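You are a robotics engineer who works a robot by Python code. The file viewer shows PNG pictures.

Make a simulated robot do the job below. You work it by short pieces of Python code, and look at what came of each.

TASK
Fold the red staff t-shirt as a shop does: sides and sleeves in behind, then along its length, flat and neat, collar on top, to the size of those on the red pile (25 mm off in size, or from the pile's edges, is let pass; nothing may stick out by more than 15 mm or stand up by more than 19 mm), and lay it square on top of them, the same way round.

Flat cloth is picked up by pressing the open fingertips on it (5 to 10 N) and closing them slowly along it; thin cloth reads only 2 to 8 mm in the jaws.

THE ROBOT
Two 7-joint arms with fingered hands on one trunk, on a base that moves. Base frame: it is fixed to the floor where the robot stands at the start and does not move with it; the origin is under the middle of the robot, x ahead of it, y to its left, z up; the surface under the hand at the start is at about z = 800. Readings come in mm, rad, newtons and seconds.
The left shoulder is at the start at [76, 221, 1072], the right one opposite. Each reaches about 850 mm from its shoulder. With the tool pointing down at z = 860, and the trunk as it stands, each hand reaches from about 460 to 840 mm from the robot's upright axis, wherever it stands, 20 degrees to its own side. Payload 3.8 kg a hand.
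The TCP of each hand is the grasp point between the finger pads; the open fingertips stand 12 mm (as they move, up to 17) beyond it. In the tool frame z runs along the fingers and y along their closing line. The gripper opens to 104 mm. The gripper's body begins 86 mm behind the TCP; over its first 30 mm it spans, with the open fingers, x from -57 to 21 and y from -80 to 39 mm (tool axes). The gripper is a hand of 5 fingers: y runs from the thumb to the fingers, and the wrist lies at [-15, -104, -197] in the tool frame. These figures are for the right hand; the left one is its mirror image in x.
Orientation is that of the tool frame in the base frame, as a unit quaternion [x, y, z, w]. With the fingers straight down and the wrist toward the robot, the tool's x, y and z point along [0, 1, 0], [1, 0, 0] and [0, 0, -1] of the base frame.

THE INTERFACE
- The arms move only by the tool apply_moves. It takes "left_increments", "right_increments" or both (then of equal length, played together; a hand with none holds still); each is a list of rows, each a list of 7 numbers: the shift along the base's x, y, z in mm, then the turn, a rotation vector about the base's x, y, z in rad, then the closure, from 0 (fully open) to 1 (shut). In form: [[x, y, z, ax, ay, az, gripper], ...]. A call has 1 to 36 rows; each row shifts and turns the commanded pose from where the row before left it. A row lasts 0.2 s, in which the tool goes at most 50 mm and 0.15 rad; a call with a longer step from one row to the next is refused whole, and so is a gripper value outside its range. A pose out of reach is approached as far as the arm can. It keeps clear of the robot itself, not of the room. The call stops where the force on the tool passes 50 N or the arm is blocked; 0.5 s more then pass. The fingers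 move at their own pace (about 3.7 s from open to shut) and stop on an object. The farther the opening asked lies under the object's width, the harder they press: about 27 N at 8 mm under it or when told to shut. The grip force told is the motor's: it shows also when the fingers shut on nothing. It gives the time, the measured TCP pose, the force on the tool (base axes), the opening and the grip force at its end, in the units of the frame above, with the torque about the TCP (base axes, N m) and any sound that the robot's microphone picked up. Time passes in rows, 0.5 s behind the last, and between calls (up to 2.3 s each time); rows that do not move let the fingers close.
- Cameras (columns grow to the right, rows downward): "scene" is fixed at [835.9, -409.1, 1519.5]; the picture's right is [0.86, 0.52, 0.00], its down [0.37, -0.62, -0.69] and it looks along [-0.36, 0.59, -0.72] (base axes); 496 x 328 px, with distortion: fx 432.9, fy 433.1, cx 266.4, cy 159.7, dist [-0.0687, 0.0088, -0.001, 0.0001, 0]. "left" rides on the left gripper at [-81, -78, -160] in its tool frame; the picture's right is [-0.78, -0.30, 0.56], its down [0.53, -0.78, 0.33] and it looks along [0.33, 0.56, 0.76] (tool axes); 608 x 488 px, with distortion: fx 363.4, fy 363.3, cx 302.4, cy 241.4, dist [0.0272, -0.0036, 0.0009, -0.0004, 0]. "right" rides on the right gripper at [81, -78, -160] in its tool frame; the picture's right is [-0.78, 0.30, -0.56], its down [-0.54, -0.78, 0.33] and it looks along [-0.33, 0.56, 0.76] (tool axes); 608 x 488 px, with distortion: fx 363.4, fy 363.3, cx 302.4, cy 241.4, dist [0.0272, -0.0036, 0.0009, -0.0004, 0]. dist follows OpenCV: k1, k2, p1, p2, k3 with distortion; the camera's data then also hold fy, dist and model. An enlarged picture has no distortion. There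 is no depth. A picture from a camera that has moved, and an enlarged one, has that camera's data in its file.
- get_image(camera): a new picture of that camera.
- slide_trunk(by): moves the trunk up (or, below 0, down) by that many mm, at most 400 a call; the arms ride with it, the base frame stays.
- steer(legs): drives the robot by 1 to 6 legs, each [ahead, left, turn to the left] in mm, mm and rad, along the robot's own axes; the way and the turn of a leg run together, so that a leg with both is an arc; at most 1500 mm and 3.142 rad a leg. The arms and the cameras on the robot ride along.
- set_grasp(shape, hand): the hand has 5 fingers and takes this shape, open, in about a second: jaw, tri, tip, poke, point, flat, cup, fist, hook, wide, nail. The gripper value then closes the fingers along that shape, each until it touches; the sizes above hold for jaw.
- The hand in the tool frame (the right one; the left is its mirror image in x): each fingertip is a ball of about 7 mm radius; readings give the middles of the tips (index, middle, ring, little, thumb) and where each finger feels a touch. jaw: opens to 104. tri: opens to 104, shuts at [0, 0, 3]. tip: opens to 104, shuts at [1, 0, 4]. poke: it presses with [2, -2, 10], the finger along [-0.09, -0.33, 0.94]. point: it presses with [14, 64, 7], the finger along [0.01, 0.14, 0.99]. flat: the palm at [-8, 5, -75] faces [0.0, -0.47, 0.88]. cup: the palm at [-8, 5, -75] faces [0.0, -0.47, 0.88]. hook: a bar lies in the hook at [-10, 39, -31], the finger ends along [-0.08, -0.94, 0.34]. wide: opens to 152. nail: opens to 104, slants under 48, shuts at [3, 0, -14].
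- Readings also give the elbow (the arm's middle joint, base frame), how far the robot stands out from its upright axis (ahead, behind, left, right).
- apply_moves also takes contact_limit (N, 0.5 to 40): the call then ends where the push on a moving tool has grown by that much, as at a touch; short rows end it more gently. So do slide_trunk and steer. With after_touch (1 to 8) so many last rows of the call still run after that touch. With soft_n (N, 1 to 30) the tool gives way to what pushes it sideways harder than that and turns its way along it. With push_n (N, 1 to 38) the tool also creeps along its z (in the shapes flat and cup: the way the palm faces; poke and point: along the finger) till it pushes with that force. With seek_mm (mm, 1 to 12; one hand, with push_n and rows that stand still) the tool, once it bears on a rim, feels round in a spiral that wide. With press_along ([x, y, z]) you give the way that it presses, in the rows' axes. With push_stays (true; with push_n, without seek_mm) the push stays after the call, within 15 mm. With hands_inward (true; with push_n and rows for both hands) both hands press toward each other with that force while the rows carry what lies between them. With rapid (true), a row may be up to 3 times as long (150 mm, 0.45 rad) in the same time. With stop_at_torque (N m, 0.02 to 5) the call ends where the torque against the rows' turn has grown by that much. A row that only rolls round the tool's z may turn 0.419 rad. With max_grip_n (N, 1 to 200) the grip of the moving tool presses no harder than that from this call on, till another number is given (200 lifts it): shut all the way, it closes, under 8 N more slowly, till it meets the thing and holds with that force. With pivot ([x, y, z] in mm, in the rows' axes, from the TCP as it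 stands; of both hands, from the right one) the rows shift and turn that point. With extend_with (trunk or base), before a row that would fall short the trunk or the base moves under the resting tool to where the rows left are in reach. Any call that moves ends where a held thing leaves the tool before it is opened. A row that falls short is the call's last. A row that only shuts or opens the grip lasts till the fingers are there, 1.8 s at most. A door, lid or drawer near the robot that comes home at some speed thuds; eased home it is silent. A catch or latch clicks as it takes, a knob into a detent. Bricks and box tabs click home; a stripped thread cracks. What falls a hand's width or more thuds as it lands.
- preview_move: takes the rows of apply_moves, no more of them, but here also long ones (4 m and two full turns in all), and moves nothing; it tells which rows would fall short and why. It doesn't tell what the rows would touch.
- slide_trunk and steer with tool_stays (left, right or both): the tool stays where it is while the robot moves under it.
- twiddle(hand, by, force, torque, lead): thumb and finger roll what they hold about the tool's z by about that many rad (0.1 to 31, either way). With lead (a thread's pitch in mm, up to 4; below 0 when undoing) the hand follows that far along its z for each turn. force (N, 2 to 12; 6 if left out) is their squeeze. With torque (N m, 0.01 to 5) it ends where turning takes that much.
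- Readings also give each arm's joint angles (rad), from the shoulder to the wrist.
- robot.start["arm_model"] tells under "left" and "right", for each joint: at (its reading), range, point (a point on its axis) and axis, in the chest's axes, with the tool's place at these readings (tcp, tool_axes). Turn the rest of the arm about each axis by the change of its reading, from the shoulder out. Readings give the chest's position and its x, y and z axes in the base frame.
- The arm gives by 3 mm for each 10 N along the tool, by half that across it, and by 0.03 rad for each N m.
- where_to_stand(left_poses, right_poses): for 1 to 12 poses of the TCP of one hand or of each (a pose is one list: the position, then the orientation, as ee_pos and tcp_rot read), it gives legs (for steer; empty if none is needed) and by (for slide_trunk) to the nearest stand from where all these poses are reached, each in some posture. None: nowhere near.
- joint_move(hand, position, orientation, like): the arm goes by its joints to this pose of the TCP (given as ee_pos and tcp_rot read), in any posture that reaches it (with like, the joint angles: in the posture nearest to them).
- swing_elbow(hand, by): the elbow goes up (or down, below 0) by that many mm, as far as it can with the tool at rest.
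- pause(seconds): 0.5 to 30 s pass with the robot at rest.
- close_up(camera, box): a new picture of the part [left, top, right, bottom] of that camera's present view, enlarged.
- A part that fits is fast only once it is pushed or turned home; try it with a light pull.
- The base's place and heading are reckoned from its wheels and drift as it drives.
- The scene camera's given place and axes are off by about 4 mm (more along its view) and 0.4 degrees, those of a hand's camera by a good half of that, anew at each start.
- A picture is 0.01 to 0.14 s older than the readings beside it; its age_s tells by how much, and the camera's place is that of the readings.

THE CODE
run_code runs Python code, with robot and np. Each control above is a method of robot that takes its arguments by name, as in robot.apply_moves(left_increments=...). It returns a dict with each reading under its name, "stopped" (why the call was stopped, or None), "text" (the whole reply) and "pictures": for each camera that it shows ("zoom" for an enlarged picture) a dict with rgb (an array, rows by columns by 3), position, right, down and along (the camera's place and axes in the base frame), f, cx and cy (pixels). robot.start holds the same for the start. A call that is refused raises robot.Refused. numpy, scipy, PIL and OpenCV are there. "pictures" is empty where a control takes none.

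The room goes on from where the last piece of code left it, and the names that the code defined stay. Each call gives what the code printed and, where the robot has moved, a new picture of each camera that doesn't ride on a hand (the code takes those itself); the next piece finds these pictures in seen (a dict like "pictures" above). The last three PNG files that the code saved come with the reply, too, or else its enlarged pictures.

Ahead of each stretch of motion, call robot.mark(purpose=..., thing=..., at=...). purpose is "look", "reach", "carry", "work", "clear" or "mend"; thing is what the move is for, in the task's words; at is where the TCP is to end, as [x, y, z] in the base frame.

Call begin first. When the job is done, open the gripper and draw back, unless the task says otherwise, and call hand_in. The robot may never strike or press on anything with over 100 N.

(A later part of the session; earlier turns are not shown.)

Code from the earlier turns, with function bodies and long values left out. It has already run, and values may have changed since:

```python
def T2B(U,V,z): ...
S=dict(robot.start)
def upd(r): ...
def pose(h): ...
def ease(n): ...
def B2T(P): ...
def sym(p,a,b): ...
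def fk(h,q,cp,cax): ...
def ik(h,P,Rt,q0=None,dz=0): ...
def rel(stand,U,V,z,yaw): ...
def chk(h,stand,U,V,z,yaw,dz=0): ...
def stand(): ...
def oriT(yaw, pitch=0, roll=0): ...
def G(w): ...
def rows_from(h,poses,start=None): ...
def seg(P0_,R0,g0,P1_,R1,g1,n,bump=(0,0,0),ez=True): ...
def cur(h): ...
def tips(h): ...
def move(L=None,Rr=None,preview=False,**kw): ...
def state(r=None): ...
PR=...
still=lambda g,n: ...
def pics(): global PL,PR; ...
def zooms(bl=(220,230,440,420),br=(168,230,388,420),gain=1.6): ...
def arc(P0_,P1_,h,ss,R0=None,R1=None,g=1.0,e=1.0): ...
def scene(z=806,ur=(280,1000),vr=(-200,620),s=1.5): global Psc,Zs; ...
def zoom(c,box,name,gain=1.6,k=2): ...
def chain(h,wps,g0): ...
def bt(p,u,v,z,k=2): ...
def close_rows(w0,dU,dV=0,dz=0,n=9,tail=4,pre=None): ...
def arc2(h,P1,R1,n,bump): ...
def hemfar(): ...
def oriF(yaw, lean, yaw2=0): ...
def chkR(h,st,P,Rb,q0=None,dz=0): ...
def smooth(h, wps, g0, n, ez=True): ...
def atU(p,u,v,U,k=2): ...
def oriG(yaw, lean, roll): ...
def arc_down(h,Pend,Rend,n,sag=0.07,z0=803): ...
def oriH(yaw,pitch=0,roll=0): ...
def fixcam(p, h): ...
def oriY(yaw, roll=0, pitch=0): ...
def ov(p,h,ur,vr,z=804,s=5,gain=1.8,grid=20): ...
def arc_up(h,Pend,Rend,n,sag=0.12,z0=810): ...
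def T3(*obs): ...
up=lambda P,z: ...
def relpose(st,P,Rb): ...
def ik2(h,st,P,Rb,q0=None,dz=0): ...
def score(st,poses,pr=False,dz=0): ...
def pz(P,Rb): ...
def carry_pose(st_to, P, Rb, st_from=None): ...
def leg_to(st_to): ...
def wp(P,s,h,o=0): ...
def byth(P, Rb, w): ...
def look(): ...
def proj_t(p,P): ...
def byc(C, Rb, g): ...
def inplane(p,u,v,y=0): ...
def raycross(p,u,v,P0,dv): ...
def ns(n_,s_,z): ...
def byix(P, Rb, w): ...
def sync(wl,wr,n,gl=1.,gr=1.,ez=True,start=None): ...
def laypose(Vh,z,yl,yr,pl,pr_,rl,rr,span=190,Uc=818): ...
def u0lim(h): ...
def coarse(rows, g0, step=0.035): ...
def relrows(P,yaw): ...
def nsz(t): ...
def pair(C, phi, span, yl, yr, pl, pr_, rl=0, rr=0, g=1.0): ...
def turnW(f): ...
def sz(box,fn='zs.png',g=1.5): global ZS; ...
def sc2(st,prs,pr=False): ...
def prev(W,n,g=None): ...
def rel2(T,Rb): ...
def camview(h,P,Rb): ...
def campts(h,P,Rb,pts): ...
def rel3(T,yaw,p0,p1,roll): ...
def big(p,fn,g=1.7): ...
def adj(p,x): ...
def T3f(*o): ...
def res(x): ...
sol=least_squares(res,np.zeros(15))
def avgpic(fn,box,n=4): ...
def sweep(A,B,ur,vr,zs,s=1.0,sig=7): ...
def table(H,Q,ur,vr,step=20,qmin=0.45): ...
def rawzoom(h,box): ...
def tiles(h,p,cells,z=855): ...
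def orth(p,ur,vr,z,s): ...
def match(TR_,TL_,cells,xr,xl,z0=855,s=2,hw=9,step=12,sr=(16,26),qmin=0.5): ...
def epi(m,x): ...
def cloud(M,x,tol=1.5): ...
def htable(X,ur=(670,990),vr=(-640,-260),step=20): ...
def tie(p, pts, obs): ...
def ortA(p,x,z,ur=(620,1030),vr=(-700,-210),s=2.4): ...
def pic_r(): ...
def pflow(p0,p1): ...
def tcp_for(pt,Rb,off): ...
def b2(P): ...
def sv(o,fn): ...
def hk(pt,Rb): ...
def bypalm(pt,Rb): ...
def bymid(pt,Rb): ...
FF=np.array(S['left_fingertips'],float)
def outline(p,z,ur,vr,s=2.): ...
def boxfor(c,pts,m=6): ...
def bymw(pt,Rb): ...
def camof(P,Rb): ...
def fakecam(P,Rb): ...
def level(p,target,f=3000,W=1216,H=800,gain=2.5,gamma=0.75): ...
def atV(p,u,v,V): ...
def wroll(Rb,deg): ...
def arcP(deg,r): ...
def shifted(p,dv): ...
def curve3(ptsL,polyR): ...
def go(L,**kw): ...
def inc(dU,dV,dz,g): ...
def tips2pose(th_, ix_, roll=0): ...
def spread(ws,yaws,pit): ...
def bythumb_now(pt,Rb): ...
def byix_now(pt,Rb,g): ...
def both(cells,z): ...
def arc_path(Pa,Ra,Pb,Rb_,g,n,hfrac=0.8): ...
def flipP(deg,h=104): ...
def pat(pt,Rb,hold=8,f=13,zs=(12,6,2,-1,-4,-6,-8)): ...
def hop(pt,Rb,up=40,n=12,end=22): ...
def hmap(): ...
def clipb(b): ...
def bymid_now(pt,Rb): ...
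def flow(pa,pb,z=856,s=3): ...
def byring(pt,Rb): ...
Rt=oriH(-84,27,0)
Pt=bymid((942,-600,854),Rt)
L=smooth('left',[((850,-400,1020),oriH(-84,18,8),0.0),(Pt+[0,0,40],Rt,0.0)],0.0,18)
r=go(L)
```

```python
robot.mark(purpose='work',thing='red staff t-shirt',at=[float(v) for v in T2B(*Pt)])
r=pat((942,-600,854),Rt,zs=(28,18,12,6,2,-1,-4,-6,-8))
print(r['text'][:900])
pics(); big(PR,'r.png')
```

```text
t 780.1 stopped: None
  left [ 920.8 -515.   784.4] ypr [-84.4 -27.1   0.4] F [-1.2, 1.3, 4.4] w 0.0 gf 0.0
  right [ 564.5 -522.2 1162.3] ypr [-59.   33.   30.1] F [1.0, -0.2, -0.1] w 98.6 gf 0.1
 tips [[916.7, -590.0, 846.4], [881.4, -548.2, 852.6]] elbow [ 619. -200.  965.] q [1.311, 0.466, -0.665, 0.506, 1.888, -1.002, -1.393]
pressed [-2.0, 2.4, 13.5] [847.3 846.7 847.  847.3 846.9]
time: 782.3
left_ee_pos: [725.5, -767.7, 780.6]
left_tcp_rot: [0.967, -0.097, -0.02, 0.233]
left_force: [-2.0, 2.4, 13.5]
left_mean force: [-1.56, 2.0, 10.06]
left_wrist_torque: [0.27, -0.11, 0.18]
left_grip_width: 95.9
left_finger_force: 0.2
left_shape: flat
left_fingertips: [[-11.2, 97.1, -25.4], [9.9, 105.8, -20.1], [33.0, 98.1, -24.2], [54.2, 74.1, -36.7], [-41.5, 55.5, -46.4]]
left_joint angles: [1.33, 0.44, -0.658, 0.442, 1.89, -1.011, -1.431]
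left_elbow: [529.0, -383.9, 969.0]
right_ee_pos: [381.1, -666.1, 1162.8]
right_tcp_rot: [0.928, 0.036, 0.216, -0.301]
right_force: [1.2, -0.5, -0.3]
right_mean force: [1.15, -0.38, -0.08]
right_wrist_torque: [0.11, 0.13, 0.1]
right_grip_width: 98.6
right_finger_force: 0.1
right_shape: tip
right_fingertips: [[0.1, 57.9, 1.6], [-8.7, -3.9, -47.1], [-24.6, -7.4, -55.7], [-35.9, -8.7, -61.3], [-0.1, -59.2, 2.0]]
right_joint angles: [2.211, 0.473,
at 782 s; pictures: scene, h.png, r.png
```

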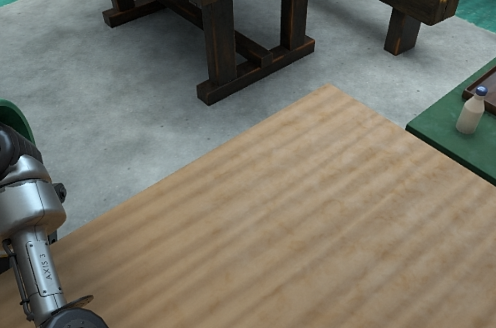

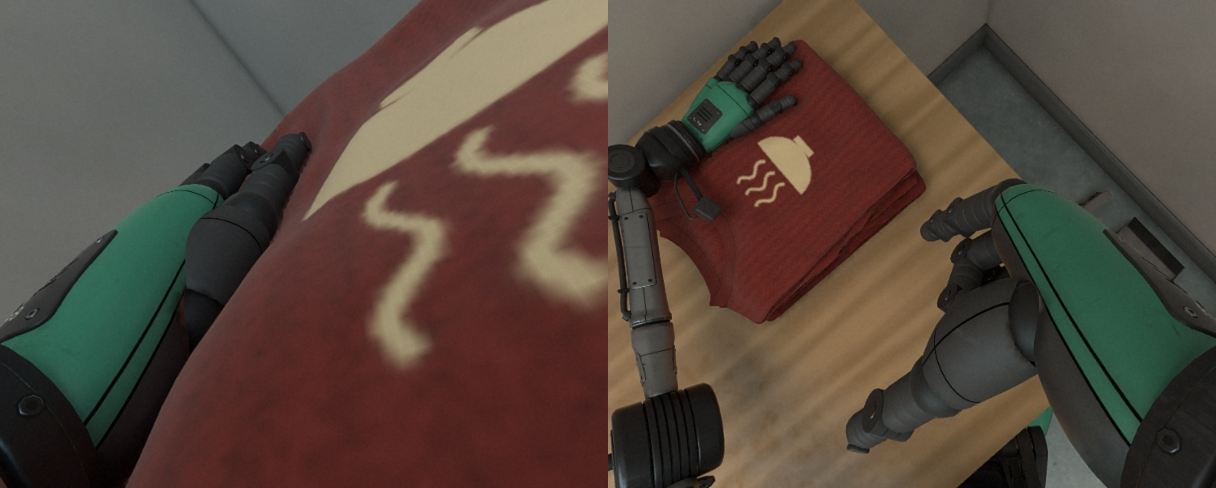

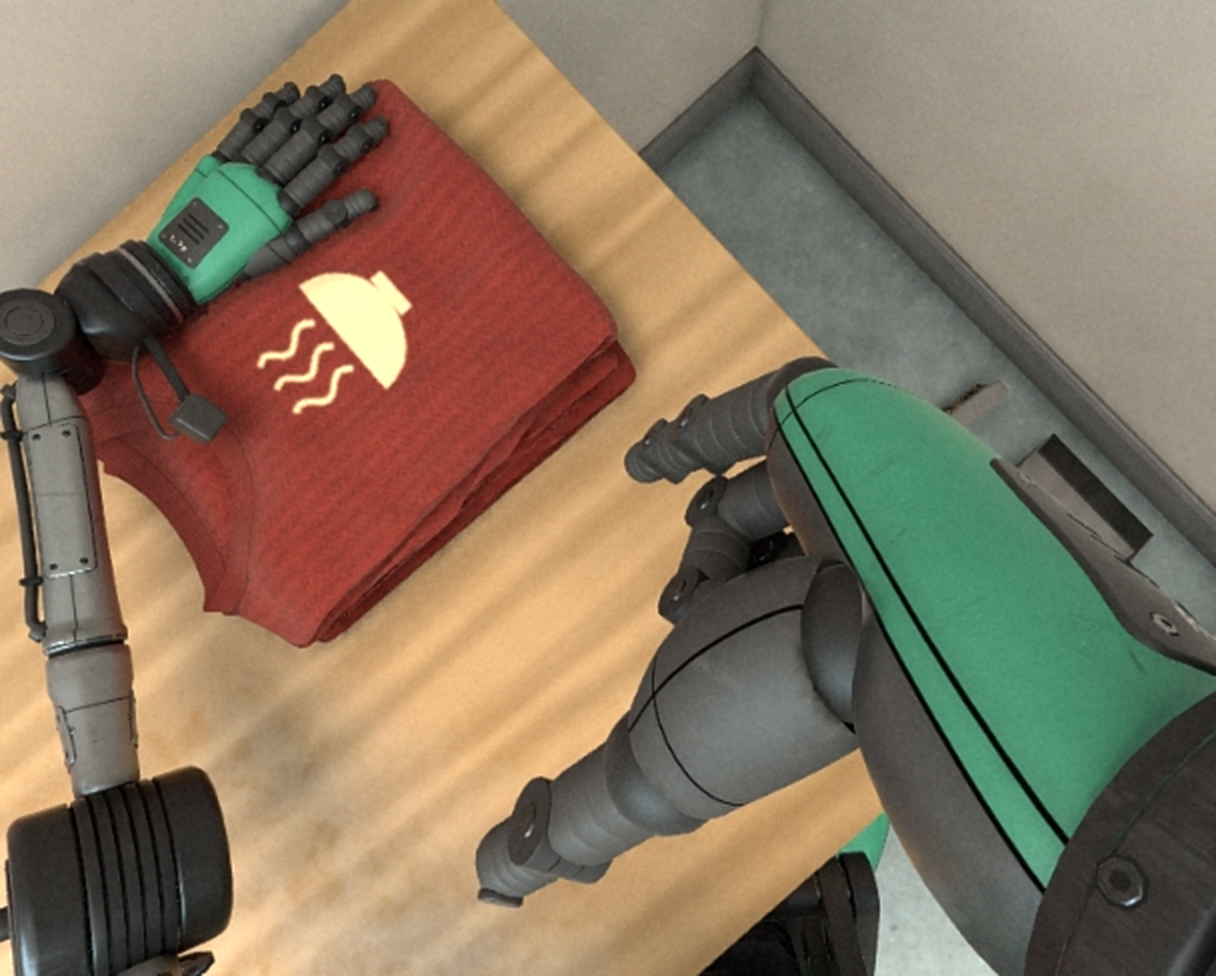

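```python
Pv=np.array([715,-205,1176.]); Rv=oriH(-90,1,25)
robot.mark(purpose='clear',thing='red staff t-shirt',at=[float(v) for v in T2B(*Pv)])
P0,R0=cur('left'); print(P0)
L1=[(np.array([P0[0],P0[1],P0[2]+z]),R0,0.0) for z in (4,10,20,34,52)]
L2=smooth((L1[-1][0],R0),[((850,-400,1020),oriH(-84,18,8),0.0),(Pv,Rv,0.0)],0.0,16)
r=go(L1+L2)
pics(); X,M=hmap()
zl=robot.close_up(camera='left',box=[300,60,590,350])['pictures']['zoom']
big(zl,'zl.png',1.7)
zr=robot.close_up(camera='right',box=[15,25,335,335])['pictures']['zoom']
big(zr,'zr.png',1.7)
```

```text
[ 921.87497455 -515.61620542  780.6       ]
t 787.1 stopped: None
  left [ 714.5 -204.4 1168. ] ypr [-89.6  -0.9  24.6] F [-0.3, -0.1, 1.1] w 95.9 gf 0.1
  right [ 565.3 -522.6 1162. ] ypr [-59.   33.   30.1] F [1.4, -0.3, -0.1] w 98.6 gf 0.2
 tips [[693.9, -300.5, 1186.7], [658.2, -260.3, 1194.7]] elbow [ 534.   75. 1095.] q [1.581, 1.562, -0.414, 1.897, 1.932, -1.665, -0.599]
epi [-0.51 -0.21  0.17  0.59  0.96]
2028 1839
     -270 -290 -310 -330 -350 -370 -390 -410 -430 -450 -470 -490 -510 -530 -550 -570 -590 -610 -630
 980    .    .    .    .    .    .    .    .    .    .    .    .    .    .    .    .    .    .    .
 960    .    .  859  863  867  867  866  864  866    .    .    .    .    .    .    .    .    .    .
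 940    .    .  859  865  866  866  863  864  867  868  869  869  870  872  869  868  866  865    .
 920    .  848  850  862  865  866  864  865  866  865  864  865  861  861  861  864  860  860    .
 900  844  845  848  856  862  866  866  867  867  863  860  861  859  858  857  856  857  859    .
 880    .  841  846  854  858  863  865  867  867  865  857  857  859  859  857  856  858  860    .
 860    .  841  841  849  854  855  855  857  860  862  859    .  854  856  858  858  859  859    .
 840    .  841  841  848  852  853  855  855    .    .    .    .    .  852  851  850  853  856  850
 820    .  840  841  848  852  853  855  855    .    .    .    .    .  854  850  849  852  856  844
 800    .  840  841  847  851  856  858  855  855  854  854    .  854  854  851  851  857  859    .
 780    .  840  841  848  851  860  862  859  855  854  854  854  854  854  856  858  861  862    .
 760    .  839  845  853  859  861  862  861  861  861  860  861  857  855  857  857  860  861  835
 740    .  842  846  859  859  858  858  858  858  857  861  862  862  861  859  858  859  858  834
 720    .  844  845  860  861  858  855  854  854  855  860  862  863  864  863  862  859  858  848
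 700    .  844  844  860  862  860  858  859  860  862  862  866  867  868  866  862  859  859    .
 680    .    .  853  859  861  860  858  858  860  858  856  845  835  844  855  846  835    .    .
median 858.9 pct [841.9 854.9 862.5 867.5 870.6]
at 787 s; pictures: scene, h.png, zl.png, zr.png
```

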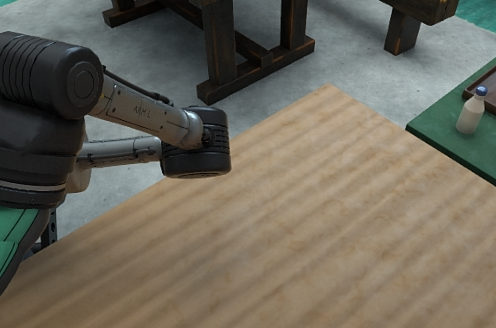

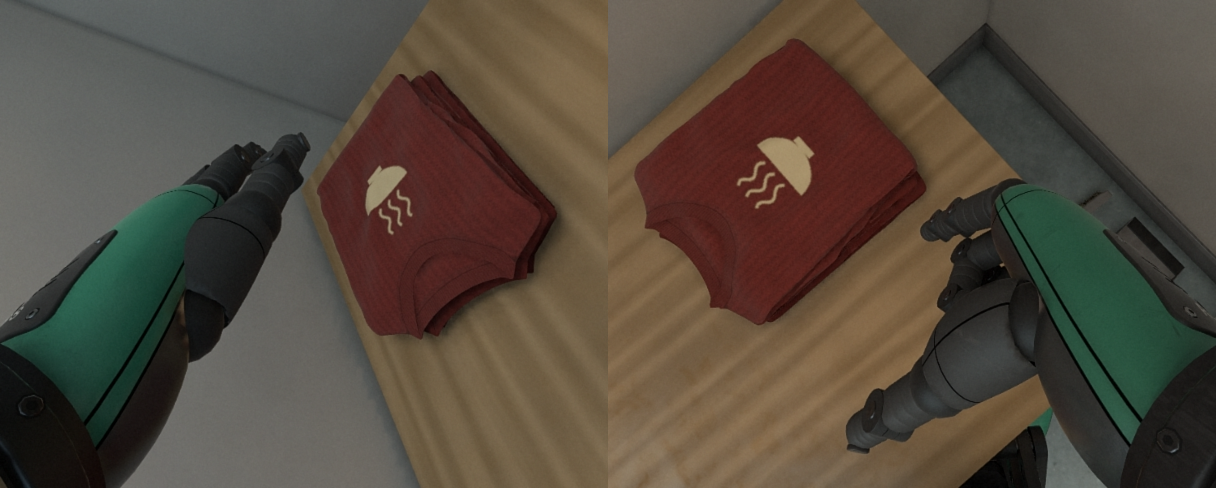

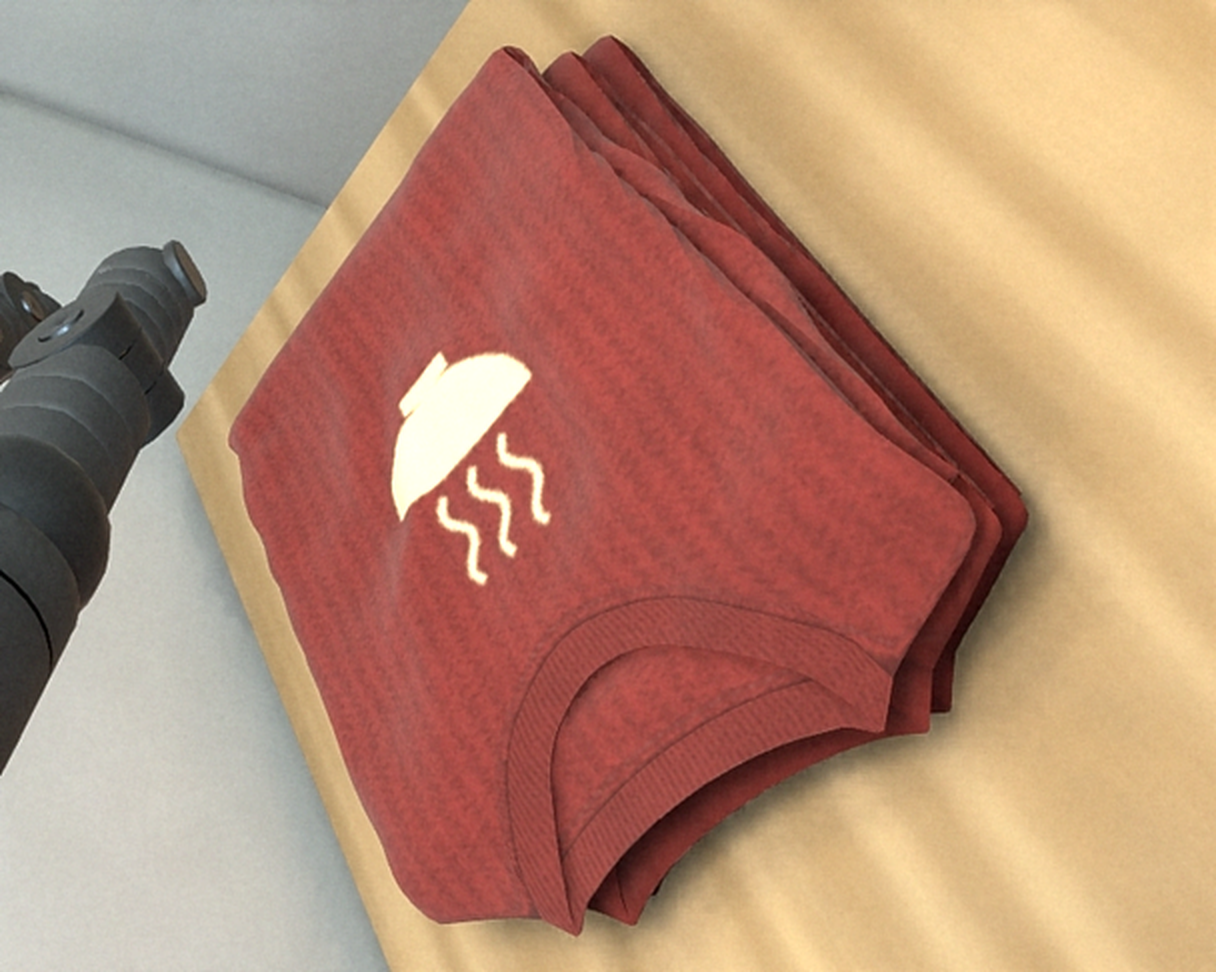

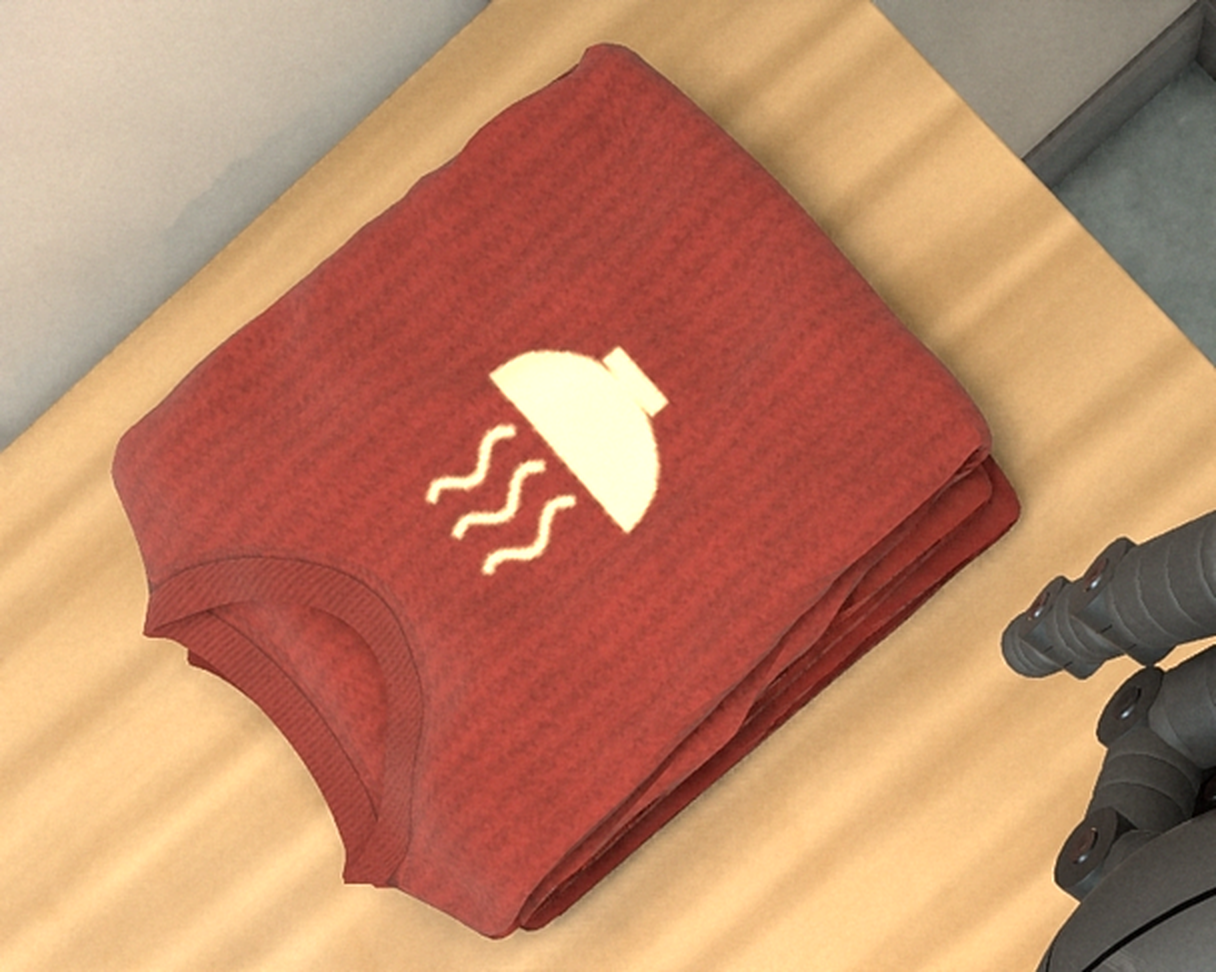

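```python
zr2=robot.close_up(camera='right',box=[110,25,210,105])['pictures']['zoom']
big(zr2,'zr2.png',2.0)
zl2=robot.close_up(camera='left',box=[310,130,410,230])['pictures']['zoom']
big(zl2,'zl2.png',2.0)
print(zr2['rgb'].shape, zl2['rgb'].shape, B2T(np.array(zr2['position'])), B2T(np.array(zl2['position'])))
```

```text
(486, 608, 3) (486, 608, 3) [ 572.66328911 -556.30672951 1354.2       ] [ 574.04799884 -126.00204376 1278.1       ]
at 787 s; pictures: zr2.png, zl2.png
```

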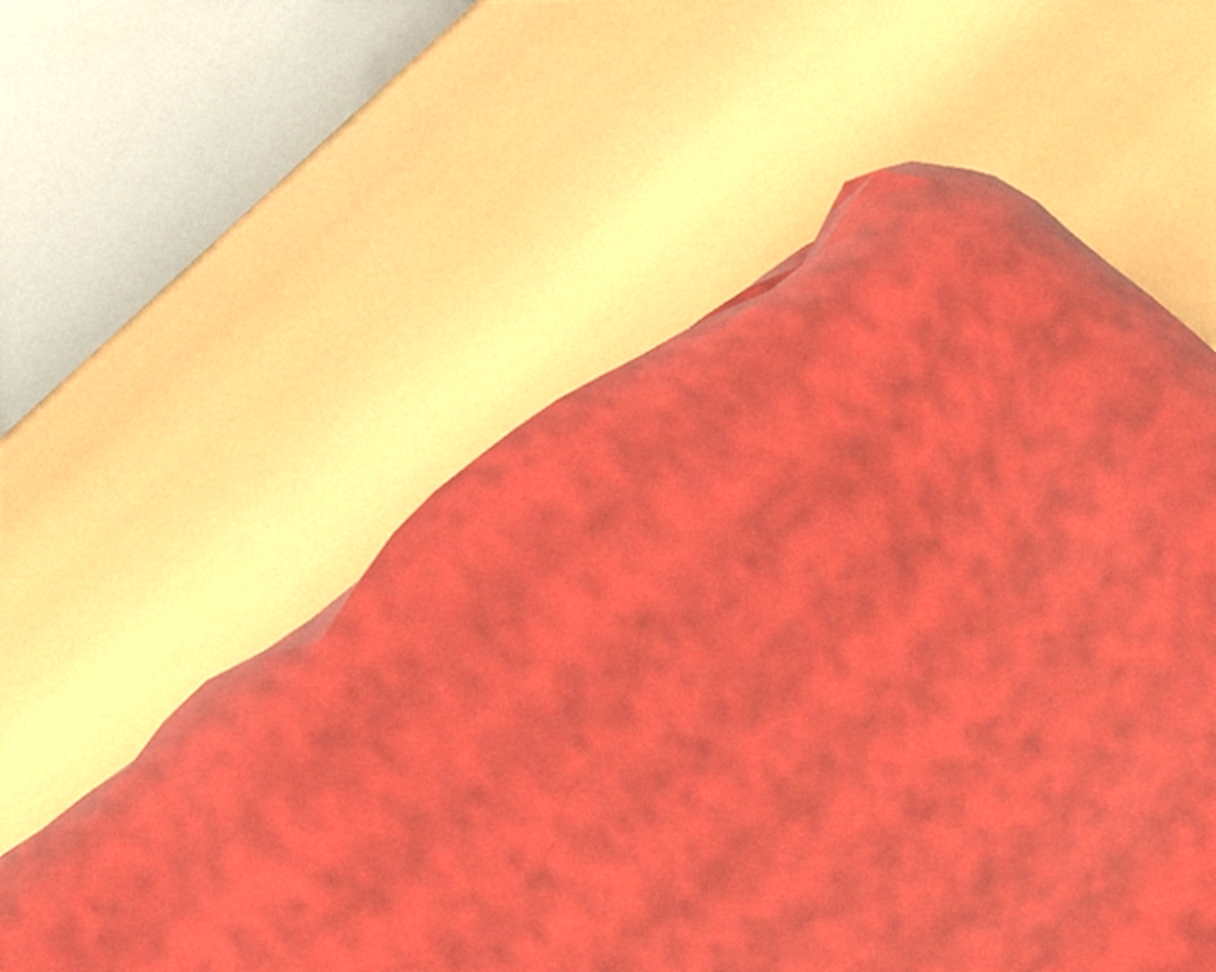

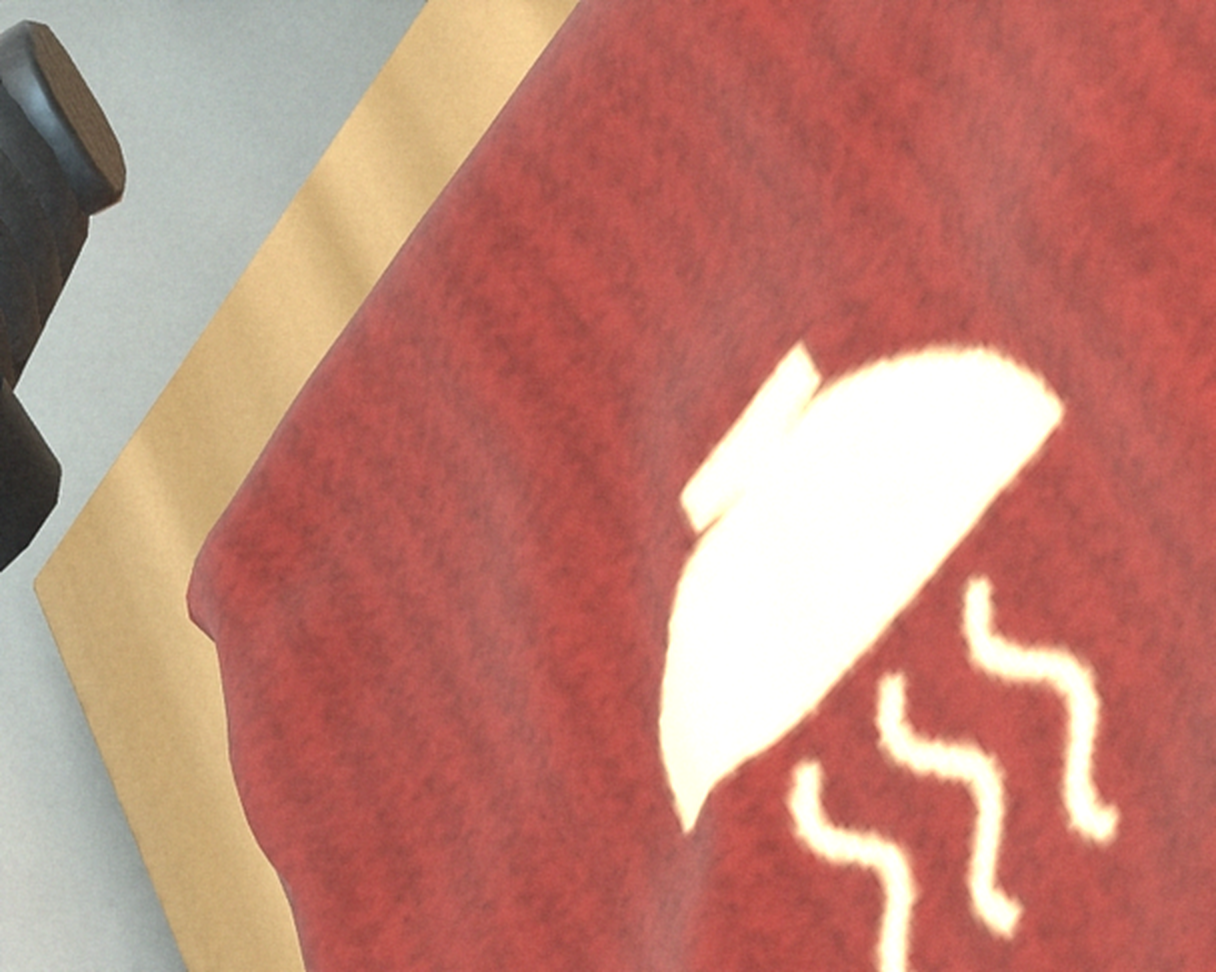

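```python
def ray(p,u,v):
    dd=np.array(p['along'])+np.array(p['right'])*(u-p['cx'])/p['f']+np.array(p['down'])*(v-p['cy'])/p['f']
    return B2T(np.array(p['position'])),B2T(dd)
q=adj(fixcam(zr2,'right'),sol.x[:6])
for nm,(u,v) in dict(sliver=(770,268),topedge=(785,285),corner=(845,182),bump=(500,445),dip=(345,592)).items():
    o,dd=ray(q,u/2,v/2)
    print(nm,[(o+dd*(z-o[2])/dd[2]).round(0).tolist() for z in (868,858,850,842)])
p=pic_r()
sv(ortA(p,sol.x[:6],862),'ort.png')
```

```text
sliver [[945.0, -592.0, 868.0], [953.0, -593.0, 858.0], [959.0, -593.0, 850.0], [965.0, -594.0, 842.0]]
topedge [[943.0, -592.0, 868.0], [950.0, -593.0, 858.0], [956.0, -593.0, 850.0], [962.0, -594.0, 842.0]]
corner [[947.0, -605.0, 868.0], [955.0, -606.0, 858.0], [961.0, -607.0, 850.0], [967.0, -608.0, 842.0]]
bump [[952.0, -555.0, 868.0], [960.0, -555.0, 858.0], [966.0, -555.0, 850.0], [973.0, -555.0, 842.0]]
dip [[952.0, -530.0, 868.0], [960.0, -530.0, 858.0], [966.0, -529.0, 850.0], [972.0, -529.0, 842.0]]
at 787 s; pictures: ort.png
```

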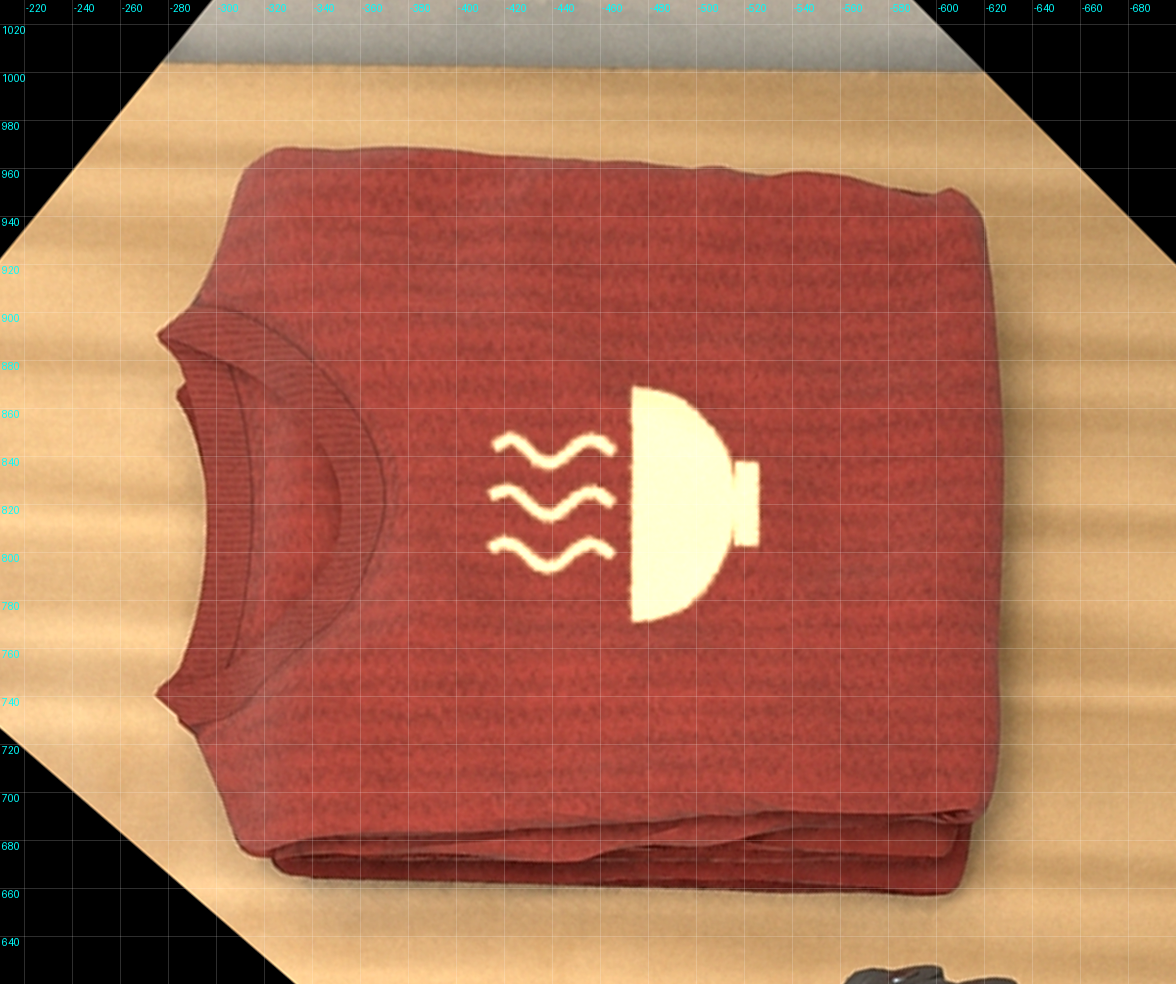

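Request:
hand_in()

```text
Handed in.
```

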